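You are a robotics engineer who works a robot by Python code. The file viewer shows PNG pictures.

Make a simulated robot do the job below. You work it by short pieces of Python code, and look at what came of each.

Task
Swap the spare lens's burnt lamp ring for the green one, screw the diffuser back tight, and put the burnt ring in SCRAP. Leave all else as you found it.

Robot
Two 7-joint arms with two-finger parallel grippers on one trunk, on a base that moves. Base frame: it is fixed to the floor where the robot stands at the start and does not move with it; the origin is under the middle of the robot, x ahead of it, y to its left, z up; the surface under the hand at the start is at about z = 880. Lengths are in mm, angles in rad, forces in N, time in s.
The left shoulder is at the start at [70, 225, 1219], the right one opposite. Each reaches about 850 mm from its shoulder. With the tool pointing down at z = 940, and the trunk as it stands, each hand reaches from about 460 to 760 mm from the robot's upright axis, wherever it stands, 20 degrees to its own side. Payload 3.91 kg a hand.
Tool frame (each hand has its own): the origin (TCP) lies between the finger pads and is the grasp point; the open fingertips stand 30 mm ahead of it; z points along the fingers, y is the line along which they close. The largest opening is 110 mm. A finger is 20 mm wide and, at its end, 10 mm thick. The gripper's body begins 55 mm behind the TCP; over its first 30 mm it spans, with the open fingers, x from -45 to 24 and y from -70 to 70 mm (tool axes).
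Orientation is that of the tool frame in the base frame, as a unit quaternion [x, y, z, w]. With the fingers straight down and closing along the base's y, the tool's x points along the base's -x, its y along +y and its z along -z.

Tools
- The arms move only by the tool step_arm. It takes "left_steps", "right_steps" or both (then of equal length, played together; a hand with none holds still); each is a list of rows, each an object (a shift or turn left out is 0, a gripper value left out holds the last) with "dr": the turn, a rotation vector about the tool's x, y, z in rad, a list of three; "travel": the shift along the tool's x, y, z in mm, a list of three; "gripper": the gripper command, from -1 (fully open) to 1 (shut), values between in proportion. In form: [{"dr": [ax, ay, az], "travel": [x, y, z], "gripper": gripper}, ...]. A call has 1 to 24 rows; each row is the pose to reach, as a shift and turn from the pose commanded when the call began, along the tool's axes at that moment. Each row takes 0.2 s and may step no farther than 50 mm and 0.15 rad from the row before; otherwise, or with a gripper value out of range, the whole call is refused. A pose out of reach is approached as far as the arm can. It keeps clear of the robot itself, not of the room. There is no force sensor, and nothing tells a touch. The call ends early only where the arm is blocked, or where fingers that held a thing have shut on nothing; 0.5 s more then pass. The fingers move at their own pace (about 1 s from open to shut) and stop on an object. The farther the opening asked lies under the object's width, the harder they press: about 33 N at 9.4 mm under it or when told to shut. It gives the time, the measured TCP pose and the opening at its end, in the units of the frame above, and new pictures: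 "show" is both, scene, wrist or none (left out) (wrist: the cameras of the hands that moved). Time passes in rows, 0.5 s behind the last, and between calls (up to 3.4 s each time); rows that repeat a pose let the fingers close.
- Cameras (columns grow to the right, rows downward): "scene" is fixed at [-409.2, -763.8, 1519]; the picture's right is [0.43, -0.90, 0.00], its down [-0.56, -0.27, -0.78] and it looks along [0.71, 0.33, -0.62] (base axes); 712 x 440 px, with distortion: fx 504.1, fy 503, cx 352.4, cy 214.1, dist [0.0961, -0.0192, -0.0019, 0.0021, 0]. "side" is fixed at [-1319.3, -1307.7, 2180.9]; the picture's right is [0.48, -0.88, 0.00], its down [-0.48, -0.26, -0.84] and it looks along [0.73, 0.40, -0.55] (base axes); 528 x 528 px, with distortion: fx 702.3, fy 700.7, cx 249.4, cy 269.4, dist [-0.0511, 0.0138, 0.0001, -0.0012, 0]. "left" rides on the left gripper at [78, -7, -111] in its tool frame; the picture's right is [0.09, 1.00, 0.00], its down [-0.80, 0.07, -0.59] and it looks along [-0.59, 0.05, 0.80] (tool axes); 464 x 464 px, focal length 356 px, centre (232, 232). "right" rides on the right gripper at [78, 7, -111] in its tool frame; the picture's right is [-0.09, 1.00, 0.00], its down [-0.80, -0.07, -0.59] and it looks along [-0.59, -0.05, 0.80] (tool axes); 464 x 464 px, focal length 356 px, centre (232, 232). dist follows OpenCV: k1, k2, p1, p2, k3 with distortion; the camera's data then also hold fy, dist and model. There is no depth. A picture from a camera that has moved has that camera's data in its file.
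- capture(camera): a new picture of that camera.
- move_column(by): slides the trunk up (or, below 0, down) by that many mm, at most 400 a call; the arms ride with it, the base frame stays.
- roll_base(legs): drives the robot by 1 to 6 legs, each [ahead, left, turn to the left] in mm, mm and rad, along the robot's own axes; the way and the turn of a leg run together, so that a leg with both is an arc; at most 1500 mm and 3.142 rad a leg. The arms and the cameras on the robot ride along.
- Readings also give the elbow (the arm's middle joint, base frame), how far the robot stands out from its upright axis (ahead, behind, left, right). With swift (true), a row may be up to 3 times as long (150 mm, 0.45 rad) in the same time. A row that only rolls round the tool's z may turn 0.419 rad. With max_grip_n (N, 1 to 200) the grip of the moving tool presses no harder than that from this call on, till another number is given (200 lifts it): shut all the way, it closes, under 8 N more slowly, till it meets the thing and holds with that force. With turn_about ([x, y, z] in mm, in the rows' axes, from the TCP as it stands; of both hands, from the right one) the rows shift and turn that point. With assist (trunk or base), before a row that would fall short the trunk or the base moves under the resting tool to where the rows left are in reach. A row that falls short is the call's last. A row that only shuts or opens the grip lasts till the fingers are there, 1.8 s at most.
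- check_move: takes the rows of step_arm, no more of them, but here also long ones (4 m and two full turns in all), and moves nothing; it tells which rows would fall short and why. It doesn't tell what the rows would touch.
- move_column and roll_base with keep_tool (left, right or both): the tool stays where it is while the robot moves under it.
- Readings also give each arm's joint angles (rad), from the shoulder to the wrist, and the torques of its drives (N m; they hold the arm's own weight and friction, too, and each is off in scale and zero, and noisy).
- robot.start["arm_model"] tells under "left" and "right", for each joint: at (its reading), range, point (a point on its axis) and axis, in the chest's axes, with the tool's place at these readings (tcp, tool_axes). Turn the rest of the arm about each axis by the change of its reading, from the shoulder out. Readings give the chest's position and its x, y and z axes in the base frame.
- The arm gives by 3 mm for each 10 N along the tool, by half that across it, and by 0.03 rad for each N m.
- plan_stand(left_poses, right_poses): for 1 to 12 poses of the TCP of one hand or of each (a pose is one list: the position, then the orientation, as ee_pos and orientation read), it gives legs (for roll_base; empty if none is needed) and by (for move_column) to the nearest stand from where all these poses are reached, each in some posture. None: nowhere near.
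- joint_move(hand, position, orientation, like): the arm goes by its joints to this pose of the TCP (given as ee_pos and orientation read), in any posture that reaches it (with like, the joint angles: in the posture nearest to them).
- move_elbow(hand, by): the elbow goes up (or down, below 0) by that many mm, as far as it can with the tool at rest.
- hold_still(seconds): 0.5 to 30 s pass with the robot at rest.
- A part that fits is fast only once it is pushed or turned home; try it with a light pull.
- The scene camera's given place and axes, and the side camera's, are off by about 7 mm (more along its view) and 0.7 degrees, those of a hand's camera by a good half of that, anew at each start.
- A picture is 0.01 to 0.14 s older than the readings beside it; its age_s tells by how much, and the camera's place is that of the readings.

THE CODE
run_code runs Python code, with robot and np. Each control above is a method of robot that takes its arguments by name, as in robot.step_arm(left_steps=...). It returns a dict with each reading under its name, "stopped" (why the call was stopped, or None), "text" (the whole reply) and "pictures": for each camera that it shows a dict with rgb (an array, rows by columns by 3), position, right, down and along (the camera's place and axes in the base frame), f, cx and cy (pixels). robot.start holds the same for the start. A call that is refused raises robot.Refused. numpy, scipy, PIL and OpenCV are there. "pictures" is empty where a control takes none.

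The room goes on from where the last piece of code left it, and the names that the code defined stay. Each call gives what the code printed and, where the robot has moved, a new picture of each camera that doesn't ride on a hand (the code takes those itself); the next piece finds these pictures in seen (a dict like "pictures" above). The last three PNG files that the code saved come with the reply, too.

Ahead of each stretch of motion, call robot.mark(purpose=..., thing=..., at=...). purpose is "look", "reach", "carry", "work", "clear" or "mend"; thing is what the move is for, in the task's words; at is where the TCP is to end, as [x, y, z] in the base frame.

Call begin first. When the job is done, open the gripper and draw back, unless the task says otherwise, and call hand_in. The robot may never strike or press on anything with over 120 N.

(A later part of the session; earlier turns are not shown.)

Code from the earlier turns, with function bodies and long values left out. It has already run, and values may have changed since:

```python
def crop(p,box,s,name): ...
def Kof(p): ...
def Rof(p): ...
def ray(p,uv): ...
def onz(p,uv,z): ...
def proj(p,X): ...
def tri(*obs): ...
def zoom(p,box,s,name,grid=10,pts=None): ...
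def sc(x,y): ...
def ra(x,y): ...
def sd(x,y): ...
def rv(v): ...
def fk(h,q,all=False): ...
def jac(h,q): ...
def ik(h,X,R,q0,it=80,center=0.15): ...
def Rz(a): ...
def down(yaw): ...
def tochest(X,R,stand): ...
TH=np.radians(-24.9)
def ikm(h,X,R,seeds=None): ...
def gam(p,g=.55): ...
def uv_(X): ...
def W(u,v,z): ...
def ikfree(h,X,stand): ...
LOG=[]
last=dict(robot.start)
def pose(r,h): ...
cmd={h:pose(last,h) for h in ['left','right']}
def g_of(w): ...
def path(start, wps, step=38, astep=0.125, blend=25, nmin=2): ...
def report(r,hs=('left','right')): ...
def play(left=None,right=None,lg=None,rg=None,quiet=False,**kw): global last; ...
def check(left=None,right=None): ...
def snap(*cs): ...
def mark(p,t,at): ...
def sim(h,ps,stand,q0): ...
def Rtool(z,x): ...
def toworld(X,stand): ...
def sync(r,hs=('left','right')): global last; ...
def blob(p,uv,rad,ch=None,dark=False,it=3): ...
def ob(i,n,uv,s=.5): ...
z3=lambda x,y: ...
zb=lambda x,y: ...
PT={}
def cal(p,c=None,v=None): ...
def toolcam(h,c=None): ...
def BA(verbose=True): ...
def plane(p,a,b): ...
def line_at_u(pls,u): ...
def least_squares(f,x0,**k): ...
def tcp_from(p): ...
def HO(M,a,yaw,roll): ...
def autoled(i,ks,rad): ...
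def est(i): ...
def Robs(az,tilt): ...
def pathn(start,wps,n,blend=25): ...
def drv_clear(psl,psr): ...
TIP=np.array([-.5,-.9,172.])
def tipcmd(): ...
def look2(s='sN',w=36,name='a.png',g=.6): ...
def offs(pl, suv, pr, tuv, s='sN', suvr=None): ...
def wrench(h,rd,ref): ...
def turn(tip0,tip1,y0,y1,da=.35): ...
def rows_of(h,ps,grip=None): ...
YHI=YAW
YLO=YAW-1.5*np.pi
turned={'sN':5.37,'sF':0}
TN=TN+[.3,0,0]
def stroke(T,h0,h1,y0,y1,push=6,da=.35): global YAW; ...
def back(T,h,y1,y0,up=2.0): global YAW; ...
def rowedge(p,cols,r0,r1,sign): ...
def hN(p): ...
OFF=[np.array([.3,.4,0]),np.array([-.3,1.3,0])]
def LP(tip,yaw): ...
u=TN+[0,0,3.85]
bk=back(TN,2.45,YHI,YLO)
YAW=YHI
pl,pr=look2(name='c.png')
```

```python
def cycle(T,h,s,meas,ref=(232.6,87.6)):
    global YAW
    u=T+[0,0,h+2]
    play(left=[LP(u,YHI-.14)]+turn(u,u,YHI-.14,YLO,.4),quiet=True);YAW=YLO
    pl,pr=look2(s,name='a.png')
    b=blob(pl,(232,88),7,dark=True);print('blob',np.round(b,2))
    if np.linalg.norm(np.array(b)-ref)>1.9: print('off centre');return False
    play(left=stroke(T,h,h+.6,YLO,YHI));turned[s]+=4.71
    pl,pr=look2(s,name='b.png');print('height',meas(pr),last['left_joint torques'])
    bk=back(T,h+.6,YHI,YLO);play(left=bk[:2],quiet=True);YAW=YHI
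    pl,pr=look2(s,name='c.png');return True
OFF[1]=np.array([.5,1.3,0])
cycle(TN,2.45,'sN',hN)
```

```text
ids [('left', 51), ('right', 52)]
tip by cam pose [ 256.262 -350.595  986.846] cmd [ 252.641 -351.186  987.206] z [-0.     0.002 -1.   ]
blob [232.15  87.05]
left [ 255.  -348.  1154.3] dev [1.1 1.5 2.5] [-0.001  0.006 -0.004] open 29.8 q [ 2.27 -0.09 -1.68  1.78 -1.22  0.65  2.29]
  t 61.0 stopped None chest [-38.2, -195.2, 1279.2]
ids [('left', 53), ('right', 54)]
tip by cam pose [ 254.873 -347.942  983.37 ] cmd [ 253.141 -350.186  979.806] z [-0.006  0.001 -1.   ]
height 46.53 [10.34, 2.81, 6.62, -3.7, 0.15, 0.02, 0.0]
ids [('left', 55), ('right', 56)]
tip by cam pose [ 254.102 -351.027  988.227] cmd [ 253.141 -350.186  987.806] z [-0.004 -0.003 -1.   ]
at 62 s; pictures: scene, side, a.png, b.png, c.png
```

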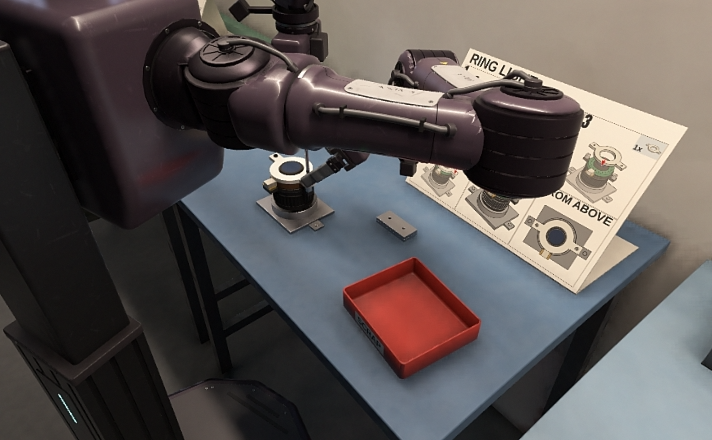

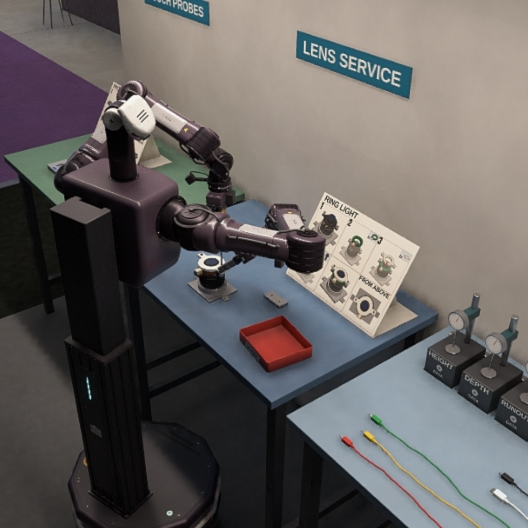

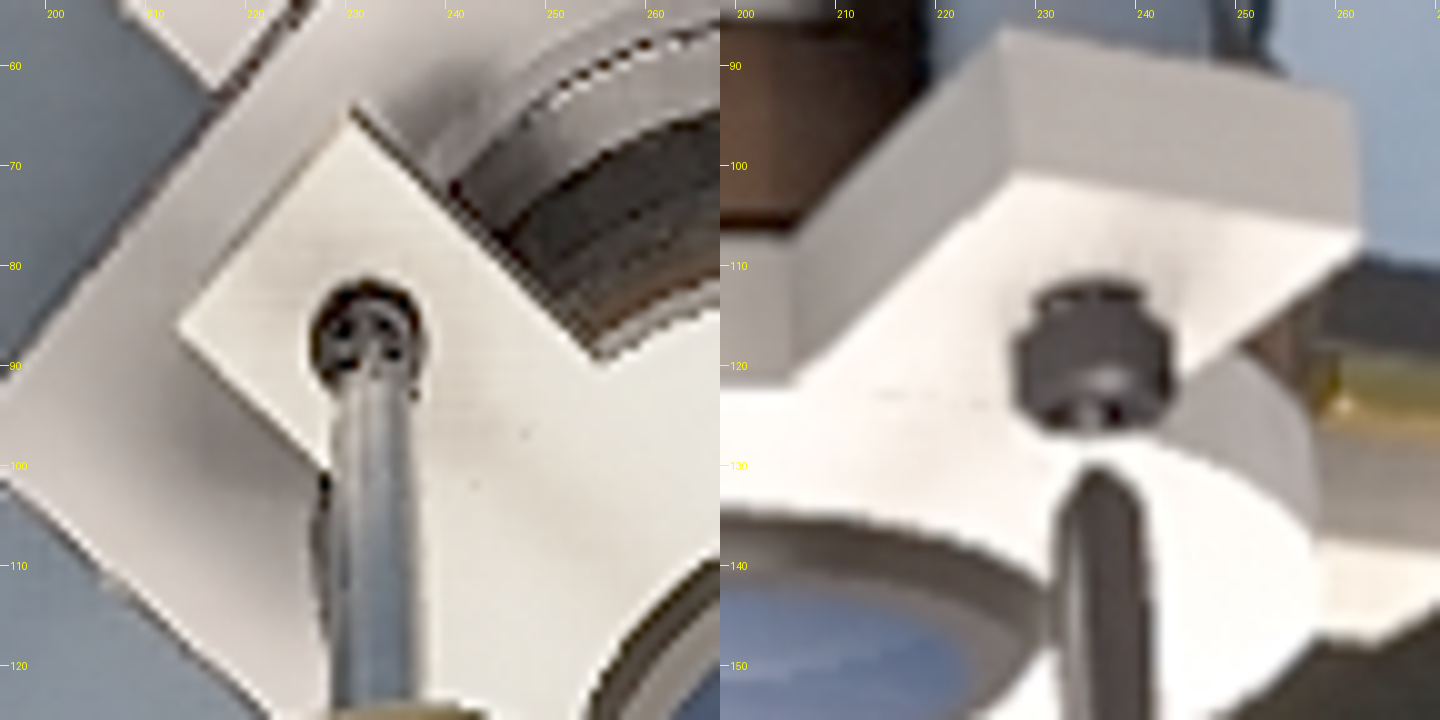

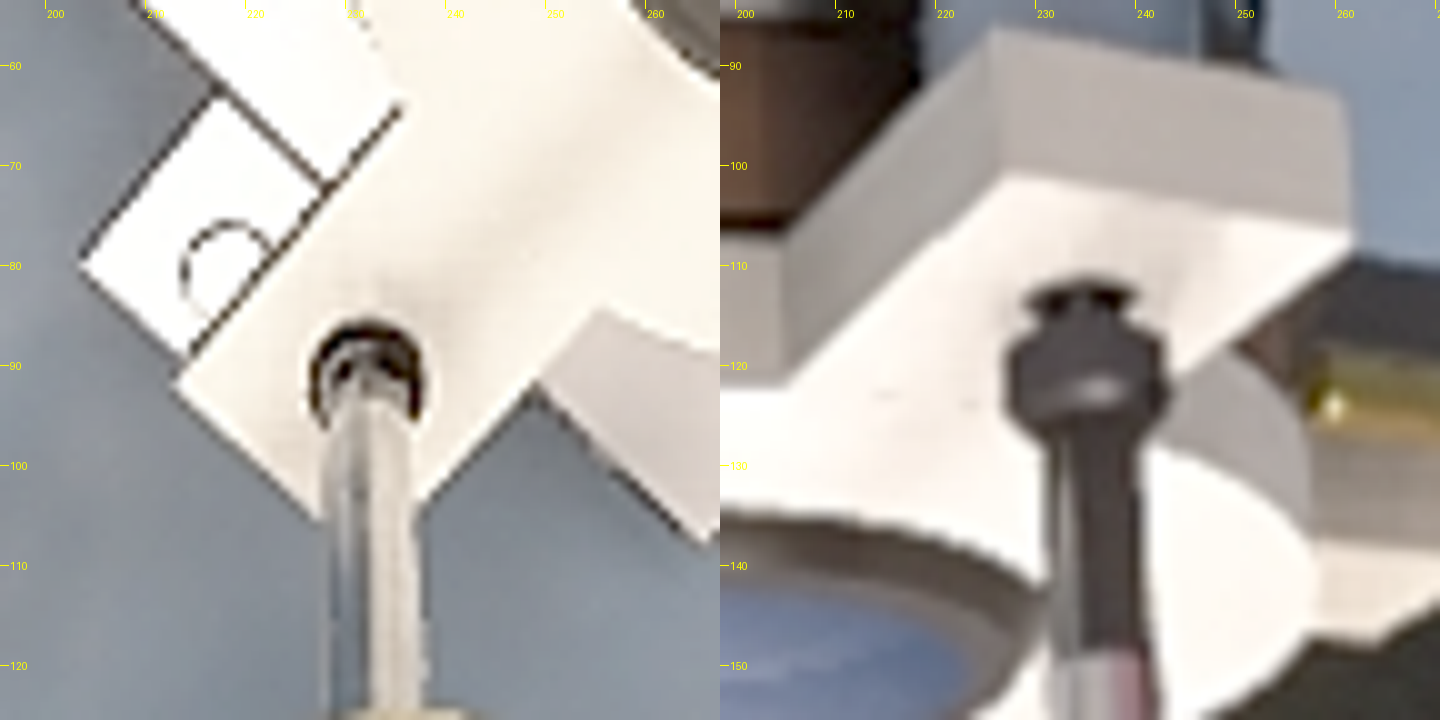

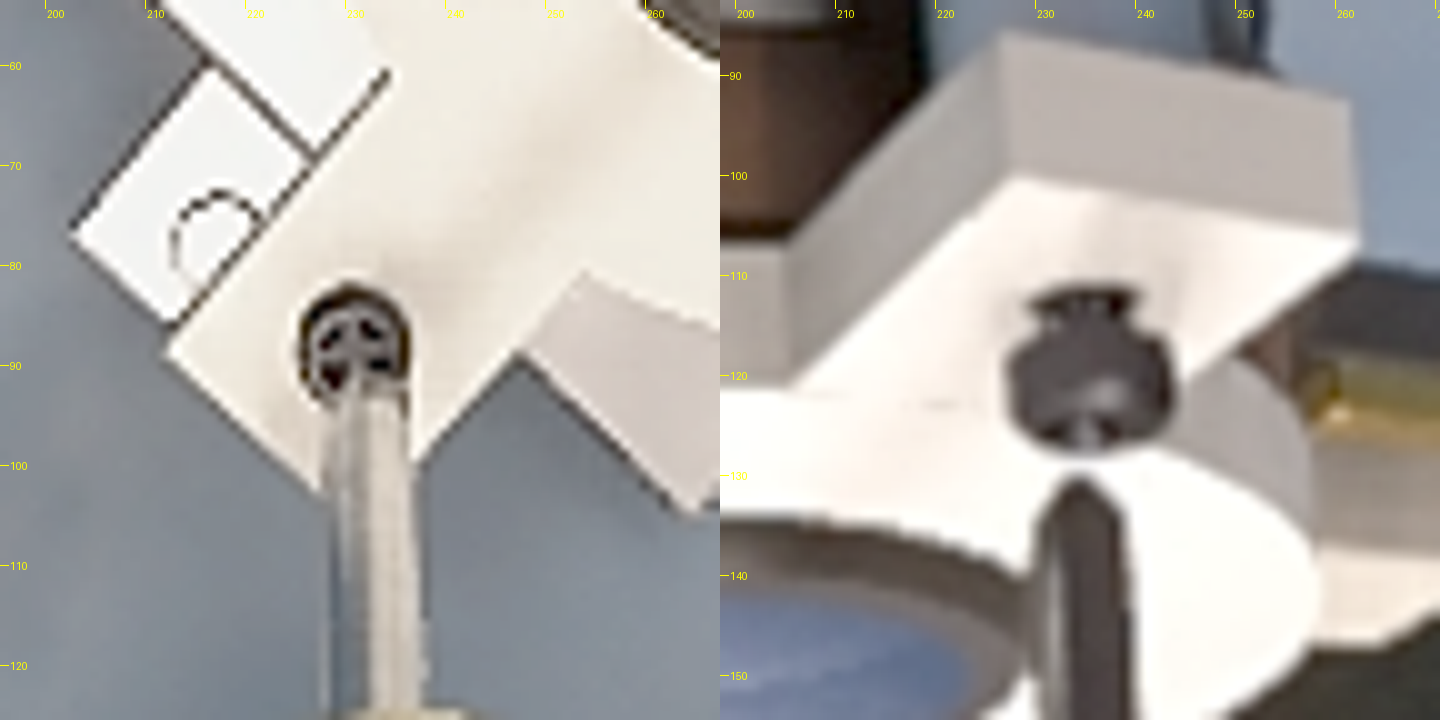

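```python
OFF[1]=np.array([.2,1.5,0])
cycle(TN,3.05,'sN',hN,ref=(231.8,88.2))
```

```text
ids [('left', 57), ('right', 58)]
tip by cam pose [ 256.199 -350.42   986.956] cmd [ 252.641 -351.186  987.806] z [ 0.     0.002 -1.   ]
blob [232.05  87.56]
left [ 256.9 -348.9 1154.2] dev [3.3 0.4 1.8] [ 0.001  0.007 -0.004] open 29.7 q [ 2.26 -0.09 -1.67  1.77 -1.24  0.64  2.28]
  t 68.5 stopped None chest [-36.9, -195.4, 1280.4]
ids [('left', 59), ('right', 60)]
tip by cam pose [ 254.122 -350.128  983.14 ] cmd [ 252.841 -349.986  980.406] z [-0.007  0.001 -1.   ]
height 46.93 [10.46, 2.81, 7.0, -3.14, 0.17, 0.18, -0.04]
ids [('left', 61), ('right', 62)]
tip by cam pose [ 254.522 -349.233  988.314] cmd [ 252.841 -349.986  988.406] z [-0.003  0.002 -1.   ]
at 69 s; pictures: scene, side, a.png, b.png, c.png
```

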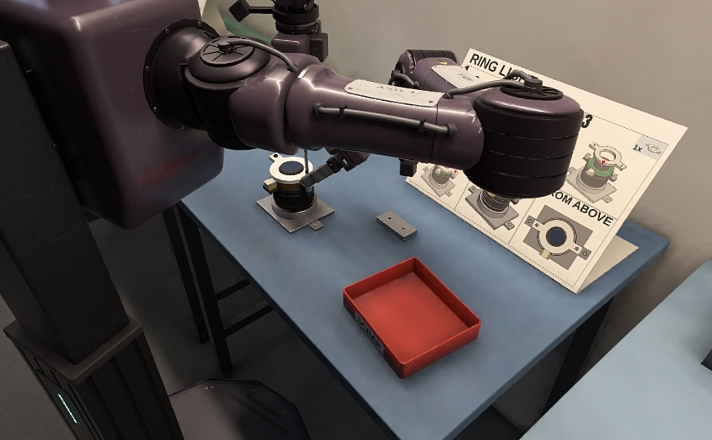

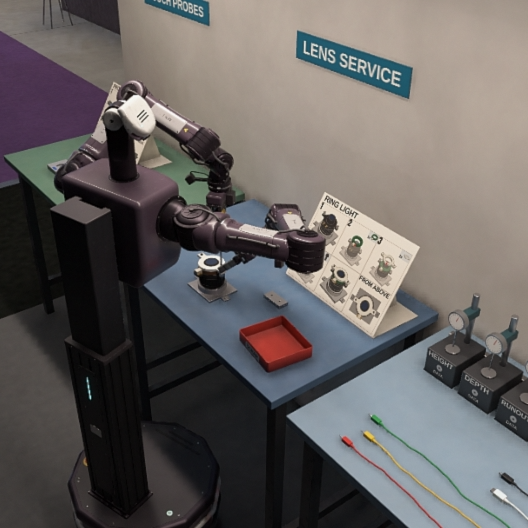

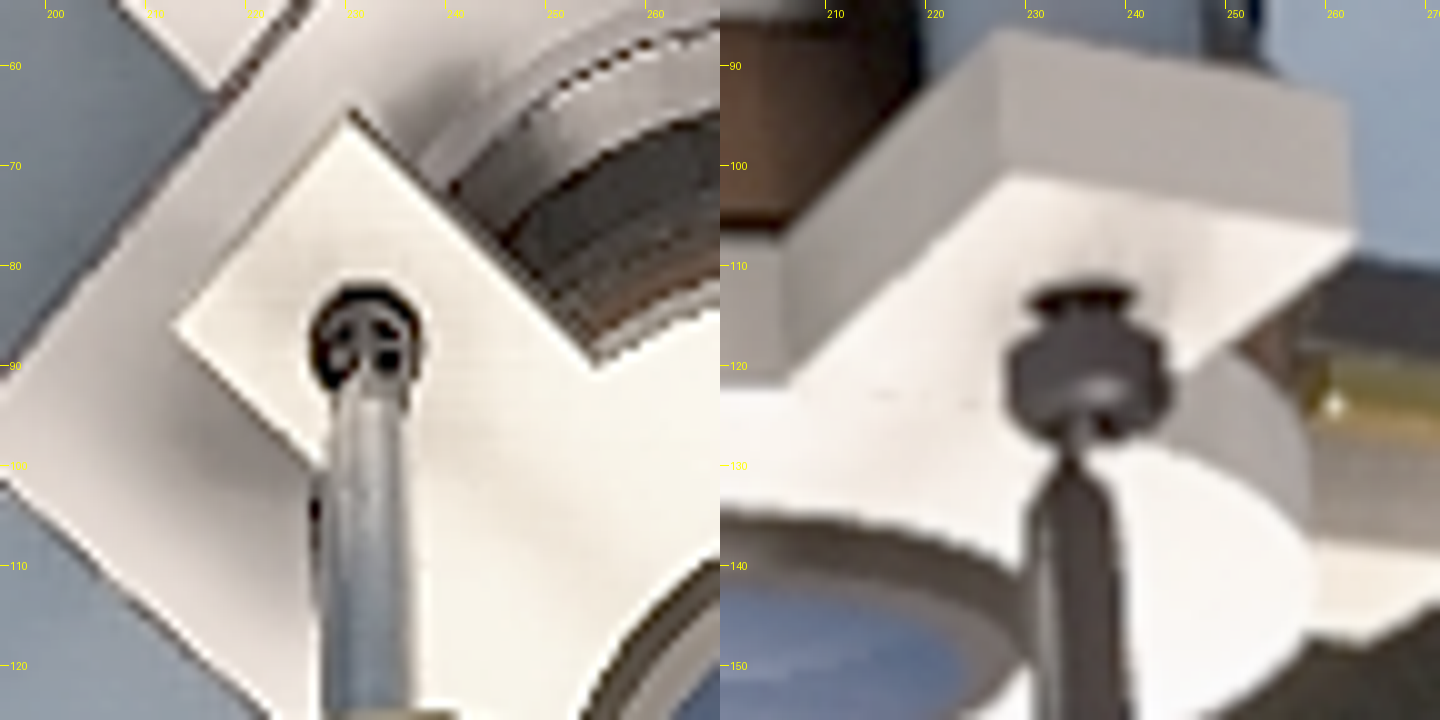

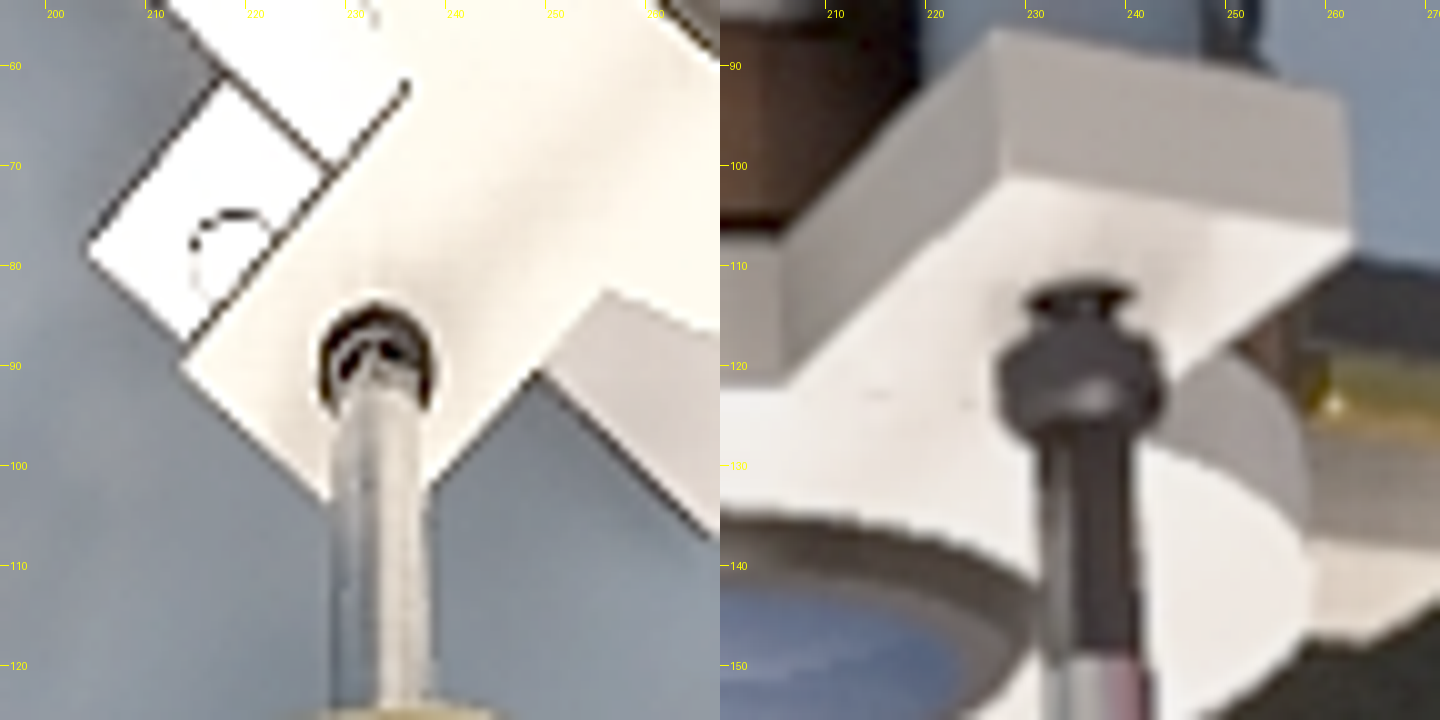

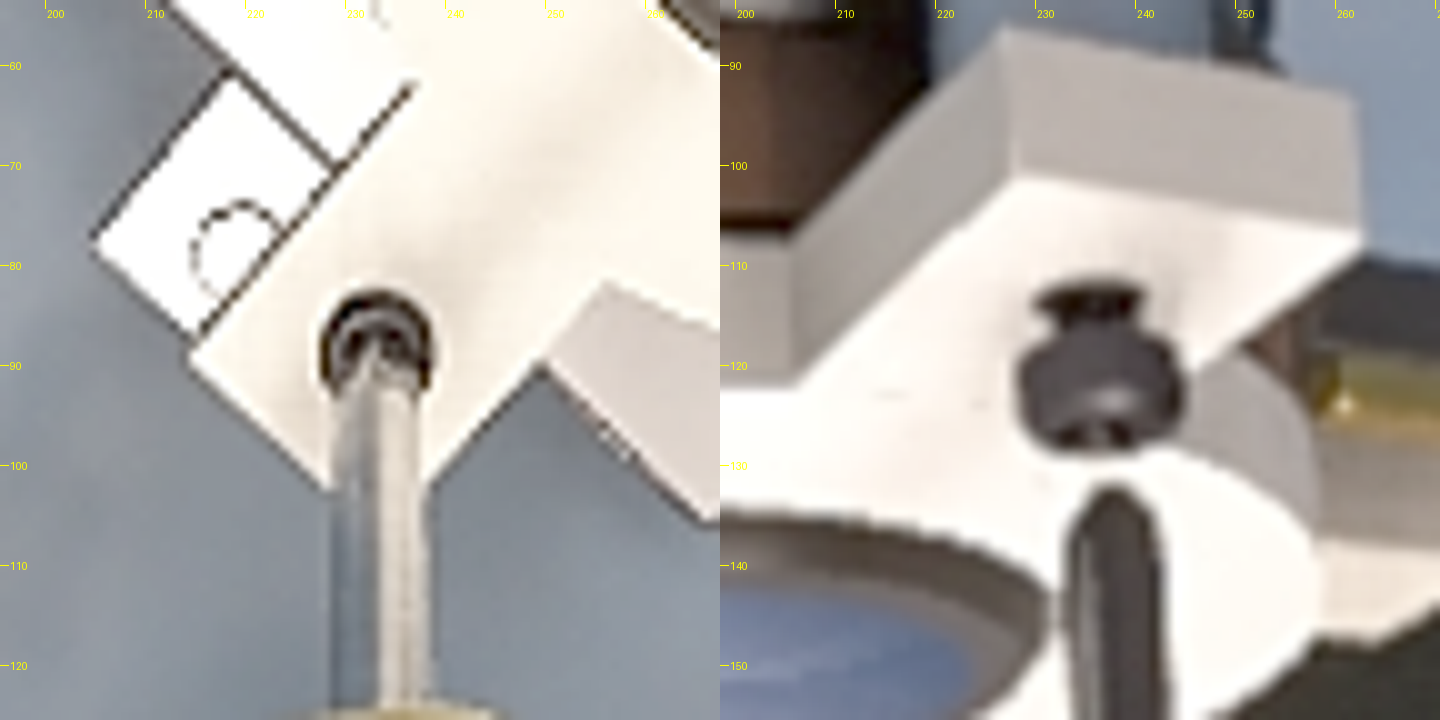

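```python
def topN(p):
    e=rowedge(p,(232,244),96,108,1);a=p['rgb'].astype(float).mean(2)
    o=[]
    for c in range(232,238):
        col=a[118:134,c];th=(col[0:3].mean()+a[108,c])/2;k=np.argmax(col>th);o.append(118+k-1+(th-col[k-1])/(col[k]-col[k-1]))
    return round(np.mean(o)-e,2)
print([topN(LOG[i]) for i in (21,36,40,44,46,50,52,56,62)])
print(proj(cal(21),[PT['sN'],PT['sN']+[0,0,1]]))
c=cal(21)
def zat(p,uv,xy):
    o,v=ray(p,uv);t=(np.array(xy[:2])-o[:2])@v[:2]/(v[:2]@v[:2]);return o+t*v
print(zat(c,(227.7,86),PT['eNob']),zat(c,(262.5,93),PT['eNof']),PT['eNob'])
print(zat(c,(228,116),PT['sN'])-zat(c,(244.7,116),PT['sN']),zat(c,(229.8,113.5),PT['sN'])-zat(c,(241.2,113),PT['sN']))
```

```text
[np.float64(21.03), np.float64(21.7), np.float64(22.87), np.float64(24.17), np.float64(23.83), np.float64(25.1), np.float64(24.84), np.float64(26.23), np.float64(26.73)]
[[236.348 120.4  ]
 [236.484 122.285]]
[ 258.975 -362.809  972.618] [ 241.151 -354.583  972.752] [ 259.012 -362.807  979.974]
[ 8.509  0.813 -0.742] [ 5.835  0.536 -0.235]
at 69 s; pictures: none, as the robot has not moved
```

```python
cycle(TN,3.3,'sN',hN,ref=(232.2,87.8))
print(topN(LOG[-1]))
```

```text
ids [('left', 63), ('right', 64)]
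tip by cam pose [ 254.371 -349.157  987.508] cmd [ 252.641 -351.186  988.056] z [-0.001  0.003 -1.   ]
blob [232.61  86.31]
left [ 256.1 -348.7 1155.5] dev [2.5 0.6 2.8] [-0.002  0.007 -0.006] open 29.7 q [ 2.26 -0.08 -1.67  1.78 -1.24  0.64  2.29]
  t 76.0 stopped None chest [-36.9, -195.7, 1280.3]
ids [('left', 65), ('right', 66)]
tip by cam pose [ 253.437 -350.529  982.679] cmd [ 252.841 -349.986  980.656] z [-0.008 -0.002 -1.   ]
height 47.0 [11.38, 3.06, 7.2, -3.22, -0.02, 0.08, 0.01]
ids [('left', 67), ('right', 68)]
tip by cam pose [ 255.515 -349.747  990.218] cmd [ 252.841 -349.986  988.656] z [-0.004 -0.002 -1.   ]
26.86
at 77 s; pictures: scene, side, a.png, b.png, c.png
```

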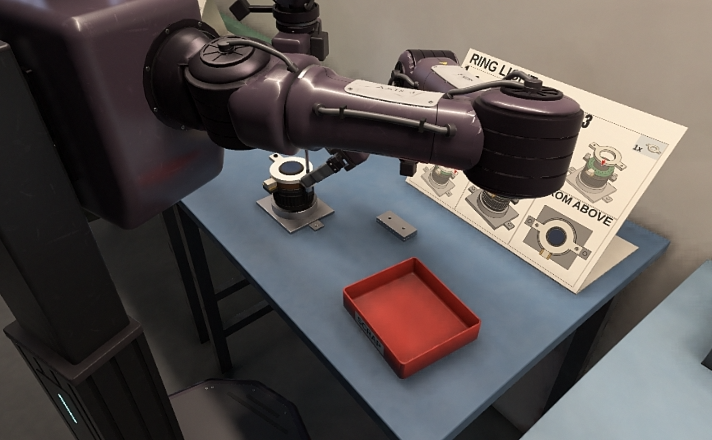

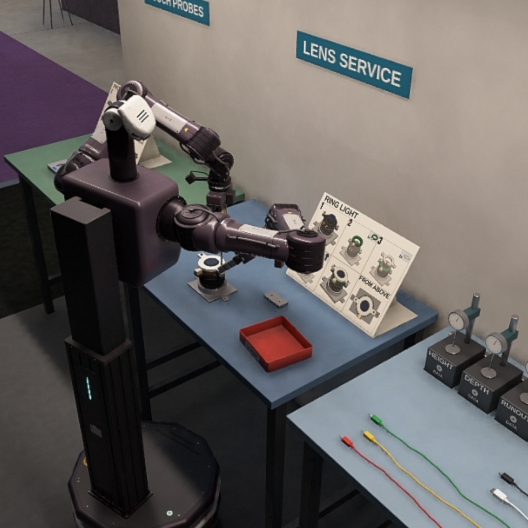

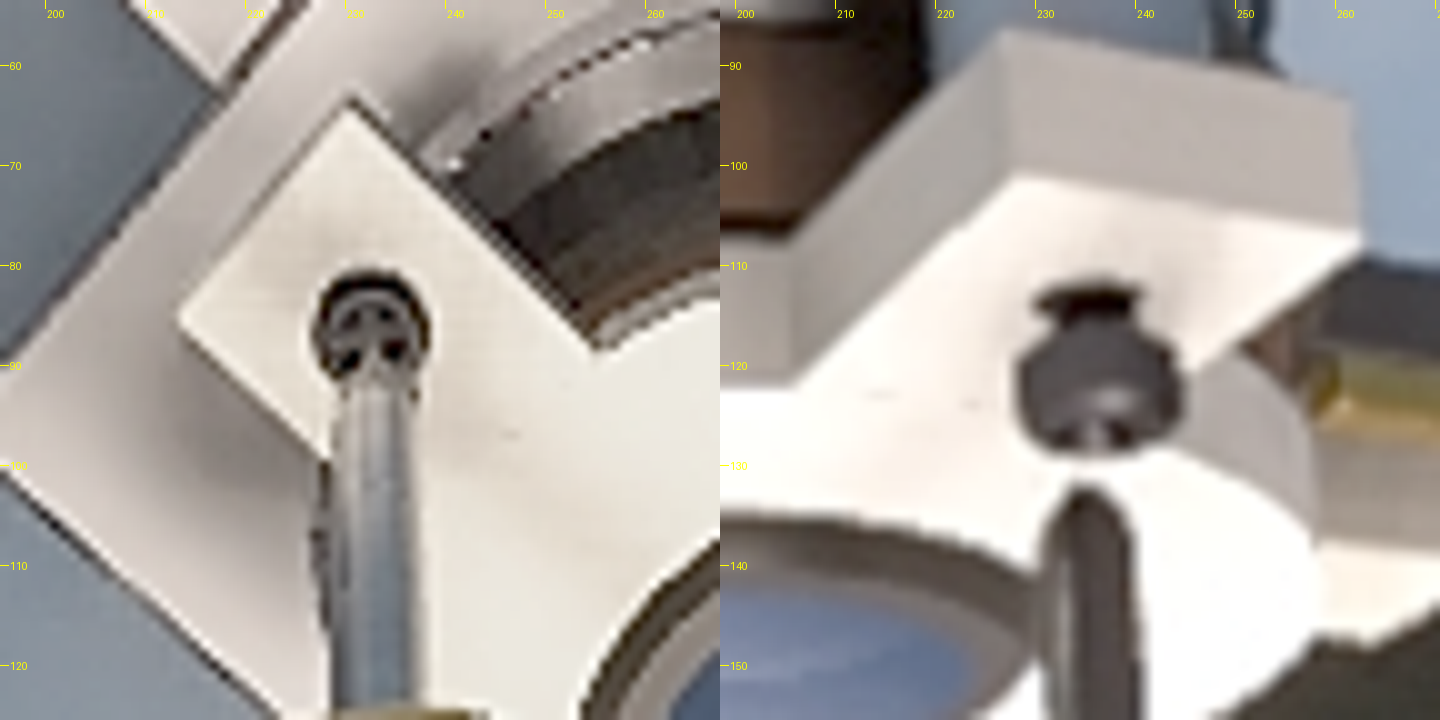

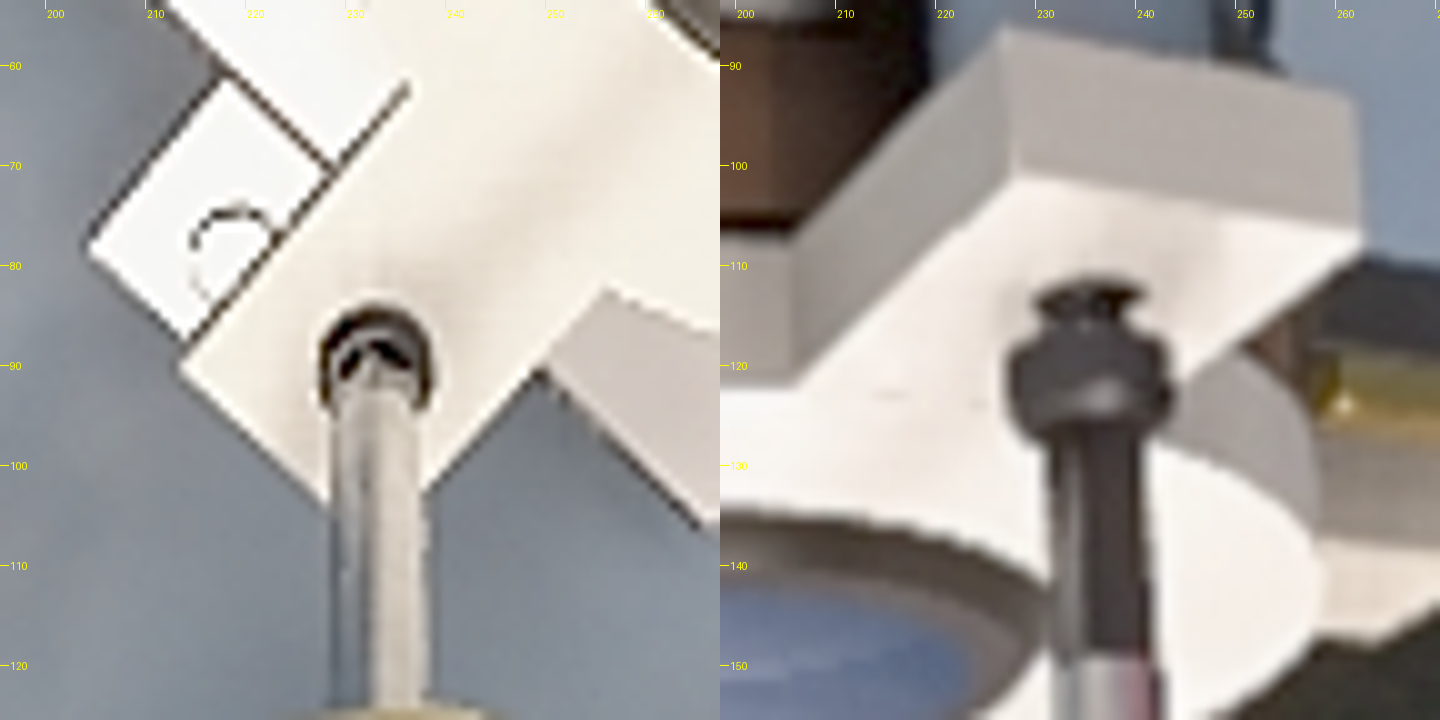

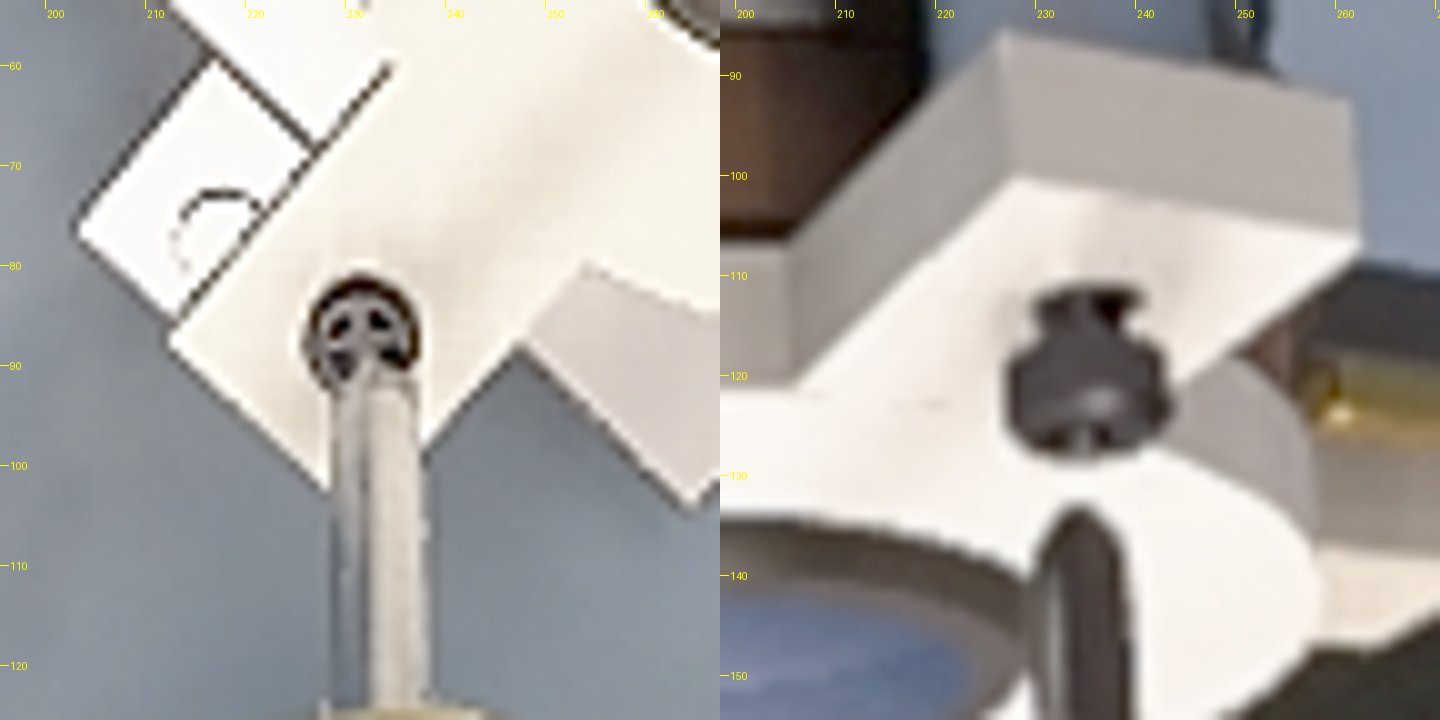

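```python
OFFN=[o.copy() for o in OFF];YN=(YLO,YHI);YAWN_END=YHI
TF=TN+PT['sF']-PT['sN']
t0=tipcmd();y0=YAW
YHI=YHI+.3;YLO=YHI-1.5*np.pi
def LP0(tip,yaw): R=down(yaw);return (np.array(tip)-R@TIP,R)
def hop(t0,t1,y0,y1,n=11,lift=12):
    ps=[]
    for k in range(1,n+1):
        s=k/n;e=np.clip((s-.06)/.82,0,1);e=e*e*(3-2*e)
        t=t0+(t1-t0)*e;t[2]=t0[2]+(t1[2]-t0[2])*s+lift*np.sin(np.pi*s)
        ps.append(LP0(t,y0+(y1-y0)*min(1,s*n/(n-.6))))
    return ps
y1=TH+np.pi/2-.03;X,R=LP(TF+[0,0,2.5],y1)
ps=hop(t0,X+R@TIP,y0,y1)
mark('reach','far screw',X);play(left=ps,swift=True);YAW=y1
pl,pr=look2('sF')
```

```text
left [ 301.  -247.9 1157.6] dev [2.4 1.7 0.4] [0.002 0.004 0.001] open 29.7 q [ 2.65  0.14 -2.09  2.07 -0.73  0.78 -1.49]
  t 79.3 stopped None chest [-36.6, -195.2, 1279.7]
ids [('left', 69), ('right', 70)]
tip by cam pose [ 302.136 -248.81   986.098] cmd [ 299.622 -249.555  985.247] z [-0.002  0.002 -1.   ]
at 79 s; pictures: scene, side, a.png
```

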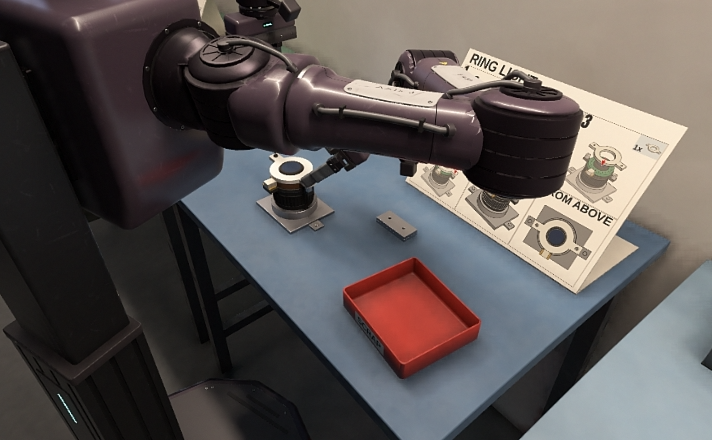

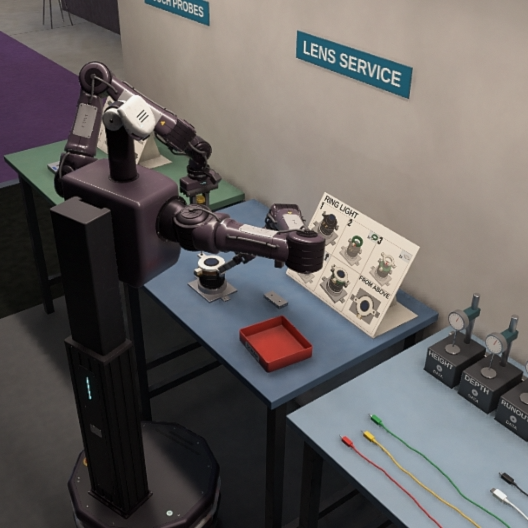

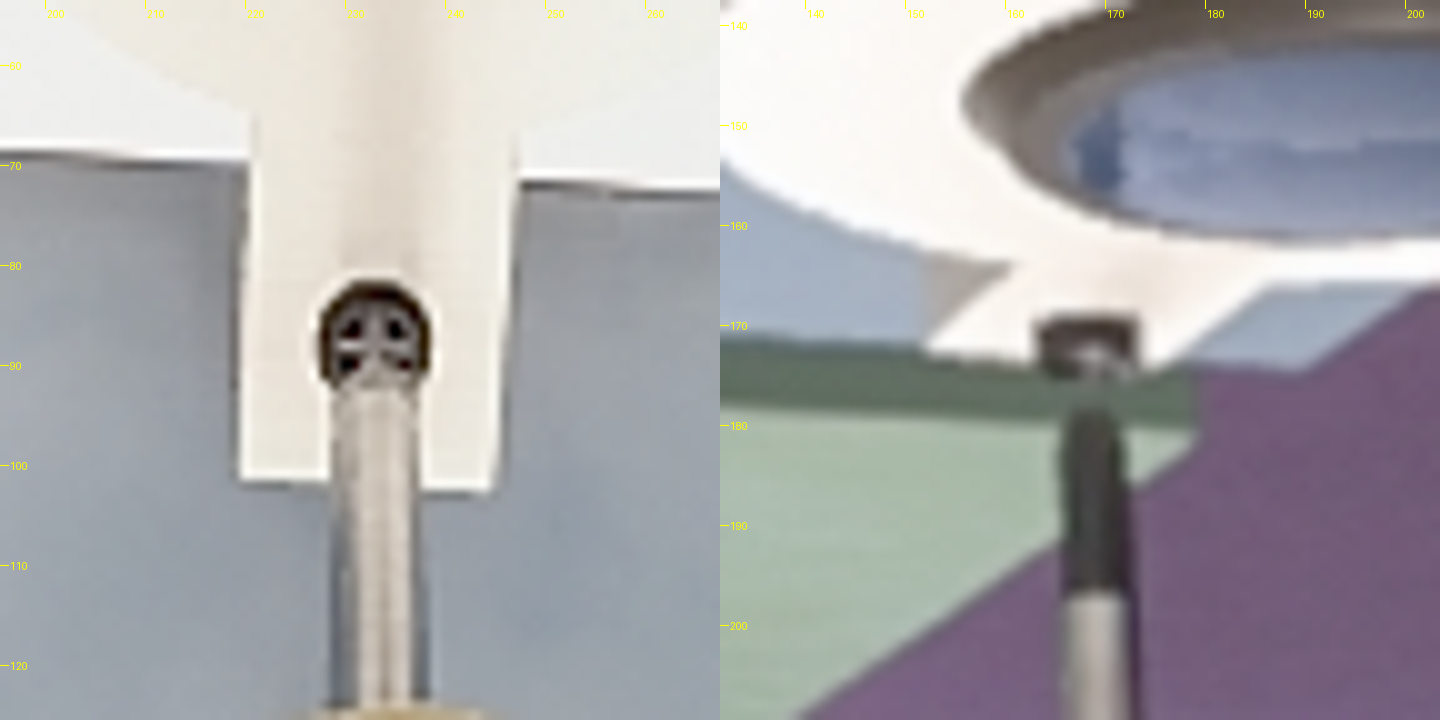

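```python
def hF(p):
    e=rowedge(p,(186,196),158,165,1);return round(rowedge(p,(167,171),185,205,1)-e,2)
print(hF(pr))
mark('work','far screw',LP(TF+[0,0,-6],YHI)[0])
T6=TF+[0,0,-6]
ps=[LP(TF+[0,0,-2],YAW),LP(T6,YAW)]+turn(T6,T6,YAW,YAW+.75,.25)+turn(T6,T6+[0,0,.3],YAW+.75,YHI)
turned['sF']=YHI-YAW;play(left=ps);YAW=YHI
pl,pr=look2('sF',name='b.png');print(hF(pr))
bk=back(TF,.35,YHI,YLO);play(left=bk[:2],quiet=True);YAW=YHI
pl,pr=look2('sF',name='c.png')
```

```text
34.93
left [ 301.7 -247.3 1152.2] dev [1.4 0.3 3.2] [ 0.     0.004 -0.   ] open 29.6 q [ 2.28  0.25 -1.77  2.02 -1.24  0.61  2.46]
  t 82.9 stopped None chest [-37.1, -194.5, 1280.6]
ids [('left', 71), ('right', 72)]
tip by cam pose [ 300.149 -248.183  980.254] cmd [ 299.797 -248.503  977.047] z [-0.007  0.001 -1.   ]
28.11
ids [('left', 73), ('right', 74)]
tip by cam pose [ 303.622 -247.62   986.545] cmd [ 299.797 -248.503  985.097] z [ 0.002  0.001 -1.   ]
at 84 s; pictures: scene, side, b.png, c.png
```

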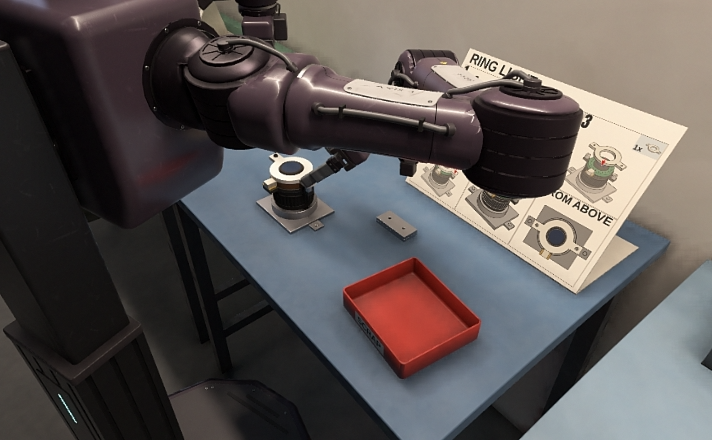

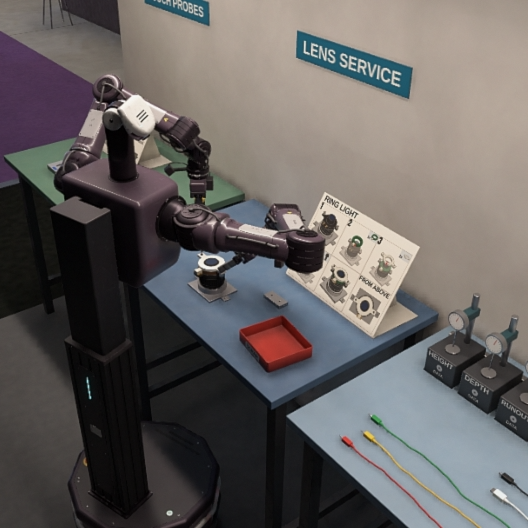

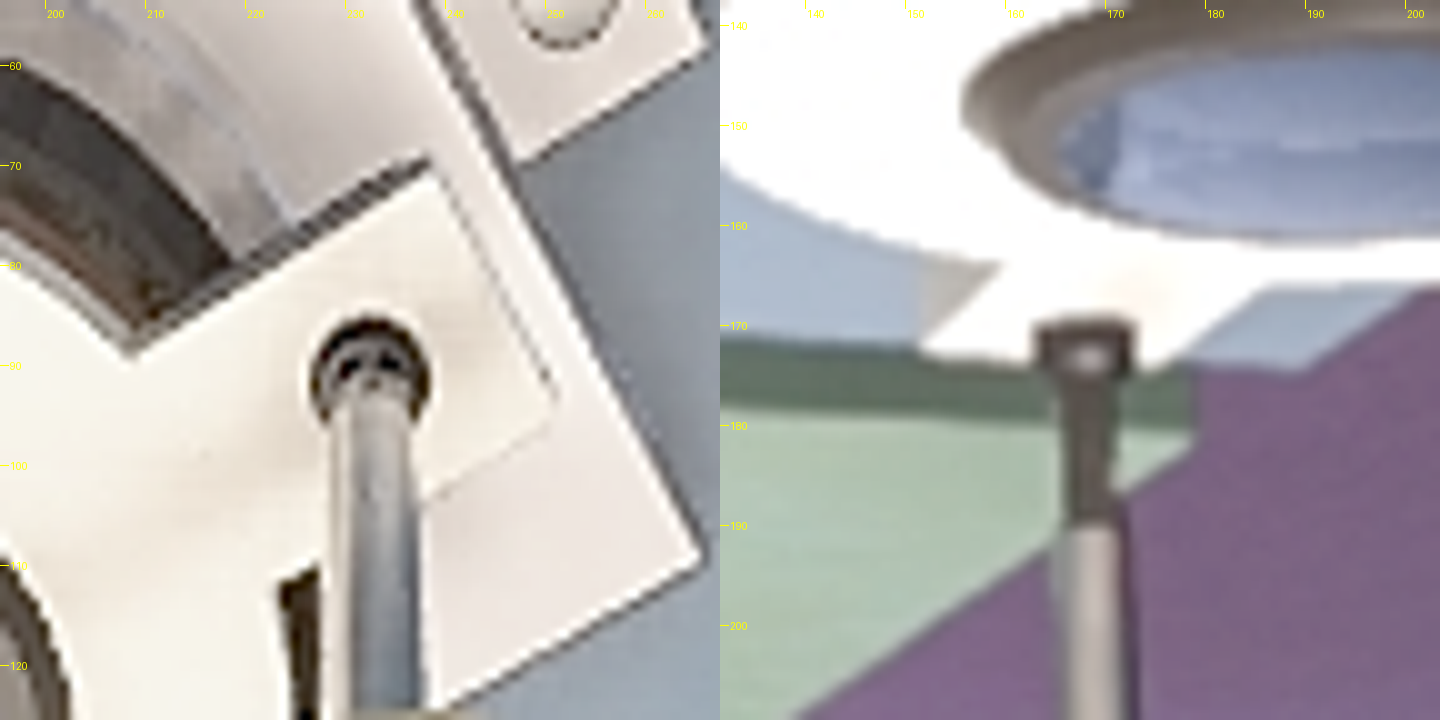

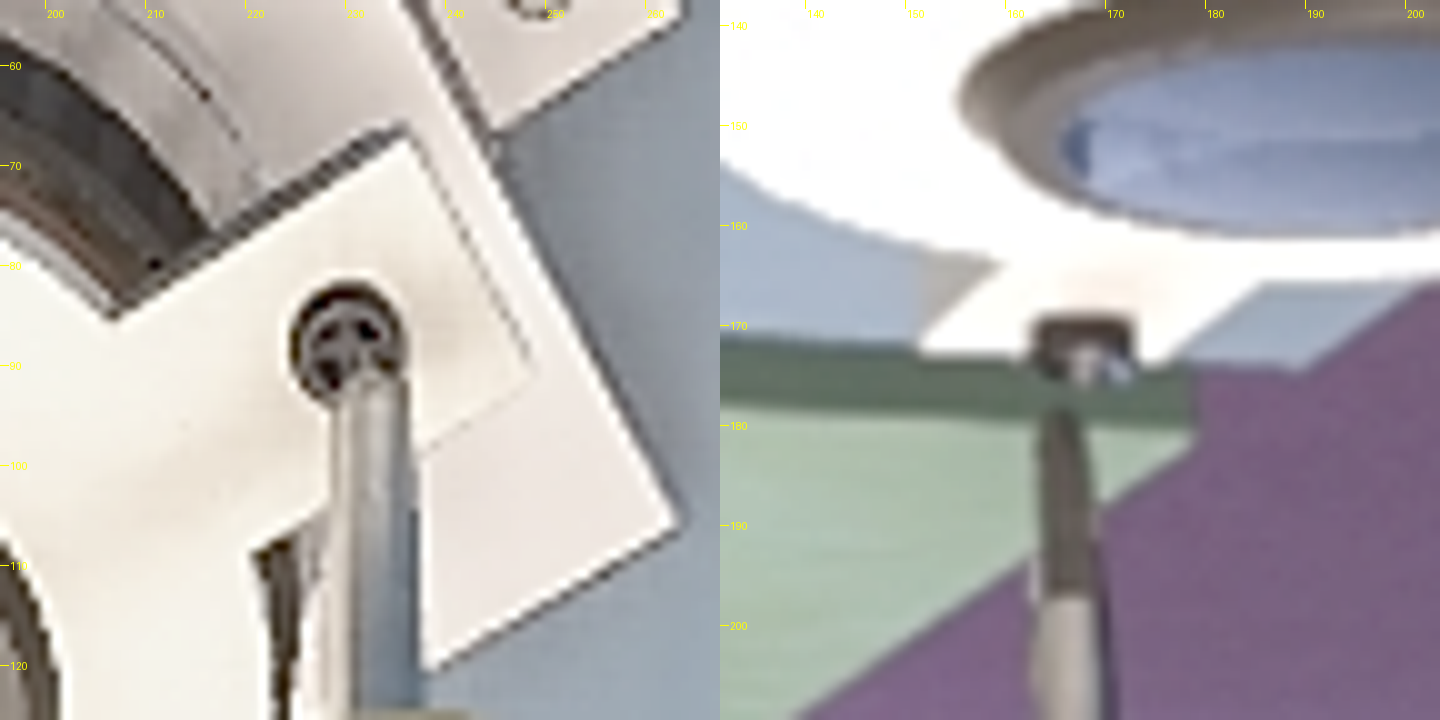

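```python
OFF[1]=OFF[1]+[-1,-.6,0]
def centre_err(pl,ref):
    b=np.array(blob(pl,(232,88),7,dark=True,it=5));tl=toolcam('left')
    e=cmd['left'][1]@(onz(tl,b,174)-onz(tl,ref,174));print('blob',b.round(2),'err',e.round(2));return e
def cycles(T,h,s,meas,n,dh=.56,lifted=True,ref=(232.4,88.0)):
    global YAW
    for k in range(n):
        u=T+[0,0,h+2]
        if lifted and k==0: ps=[LP(u,YHI-.14)]+turn(u,u,YHI-.14,YLO,.4)
        else: ps=back(T,h,YHI,YLO)
        play(left=ps,quiet=True);YAW=YLO
        pl,pr=look2(s,name='a.png');e=centre_err(pl,ref)
        if np.linalg.norm(e)>1.8: print('off centre');return h
        OFF[0]=OFF[0]+.7*e
        play(left=stroke(T,h,h+dh,YLO,YHI),quiet=True);turned[s]+=4.71;h+=dh
        pl,pr=look2(s,name='b.png');print('height',meas(pr),last['left_joint torques'],last['left_opening'])
    return h
hf=cycles(TF,.35,'sF',hF,4);print(hf,turned)
```

```text
ids [('left', 75), ('right', 76)]
tip by cam pose [ 302.739 -249.249  985.215] cmd [ 299.597 -249.703  985.097] z [-0.003 -0.001 -1.   ]
blob [233.21  88.3 ] err [-0.17  0.62  0.  ]
ids [('left', 77), ('right', 78)]
tip by cam pose [ 301.178 -248.796  979.159] cmd [ 298.797 -249.103  977.657] z [-0.001  0.001 -1.   ]
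height 29.45 [11.17, 0.18, 6.57, -3.56, 0.05, 0.1, 0.0] 29.6
ids [('left', 79), ('right', 80)]
tip by cam pose [ 302.944 -248.047  986.257] cmd [ 299.479 -249.268  985.657] z [-0.002  0.002 -1.   ]
blob [232.01  87.53] err [-0.11 -0.43  0.  ]
ids [('left', 81), ('right', 82)]
tip by cam pose [ 301.13  -248.305  981.964] cmd [ 298.797 -249.103  978.217] z [-0.002  0.002 -1.   ]
height 29.59 [11.44, 0.59, 7.29, -2.72, 0.15, 0.21, -0.01] 29.5
ids [('left', 83), ('right', 84)]
tip by cam pose [ 301.665 -248.022  986.988] cmd [ 299.4   -249.572  986.217] z [-0.002  0.001 -1.   ]
blob [232.86  87.47] err [-0.51  0.07  0.  ]
ids [('left', 85), ('right', 86)]
tip by cam pose [ 302.199 -248.009  982.66 ] cmd [ 298.797 -249.103  978.777] z [-0.002  0.002 -1.   ]
height 30.35 [11.83, 0.18, 7.04, -2.82, -0.06, 0.19, -0.03] 29.5
ids [('left', 87), ('right', 88)]
tip by cam pose [ 301.547 -248.574  987.605] cmd [ 299.042 -249.524  986.777] z [ 0.001  0.005 -1.   ]
blob [232.74  87.8 ] err [-0.26  0.12  0.  ]
ids [('left', 89), ('right', 90)]
tip by cam pose [ 301.86  -247.723  982.511] cmd [ 298.797 -249.103  979.337] z [-0.005  0.003 -1.   ]
height 31.0 [11.14, 0.74, 6.91, -3.09, 0.18, 0.14, -0.02] 29.6
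2.5900000000000003 {'sN': 33.63, 'sF': np.float64(22.970000000000002)}
at 111 s; pictures: scene, side, a.png, b.png
```

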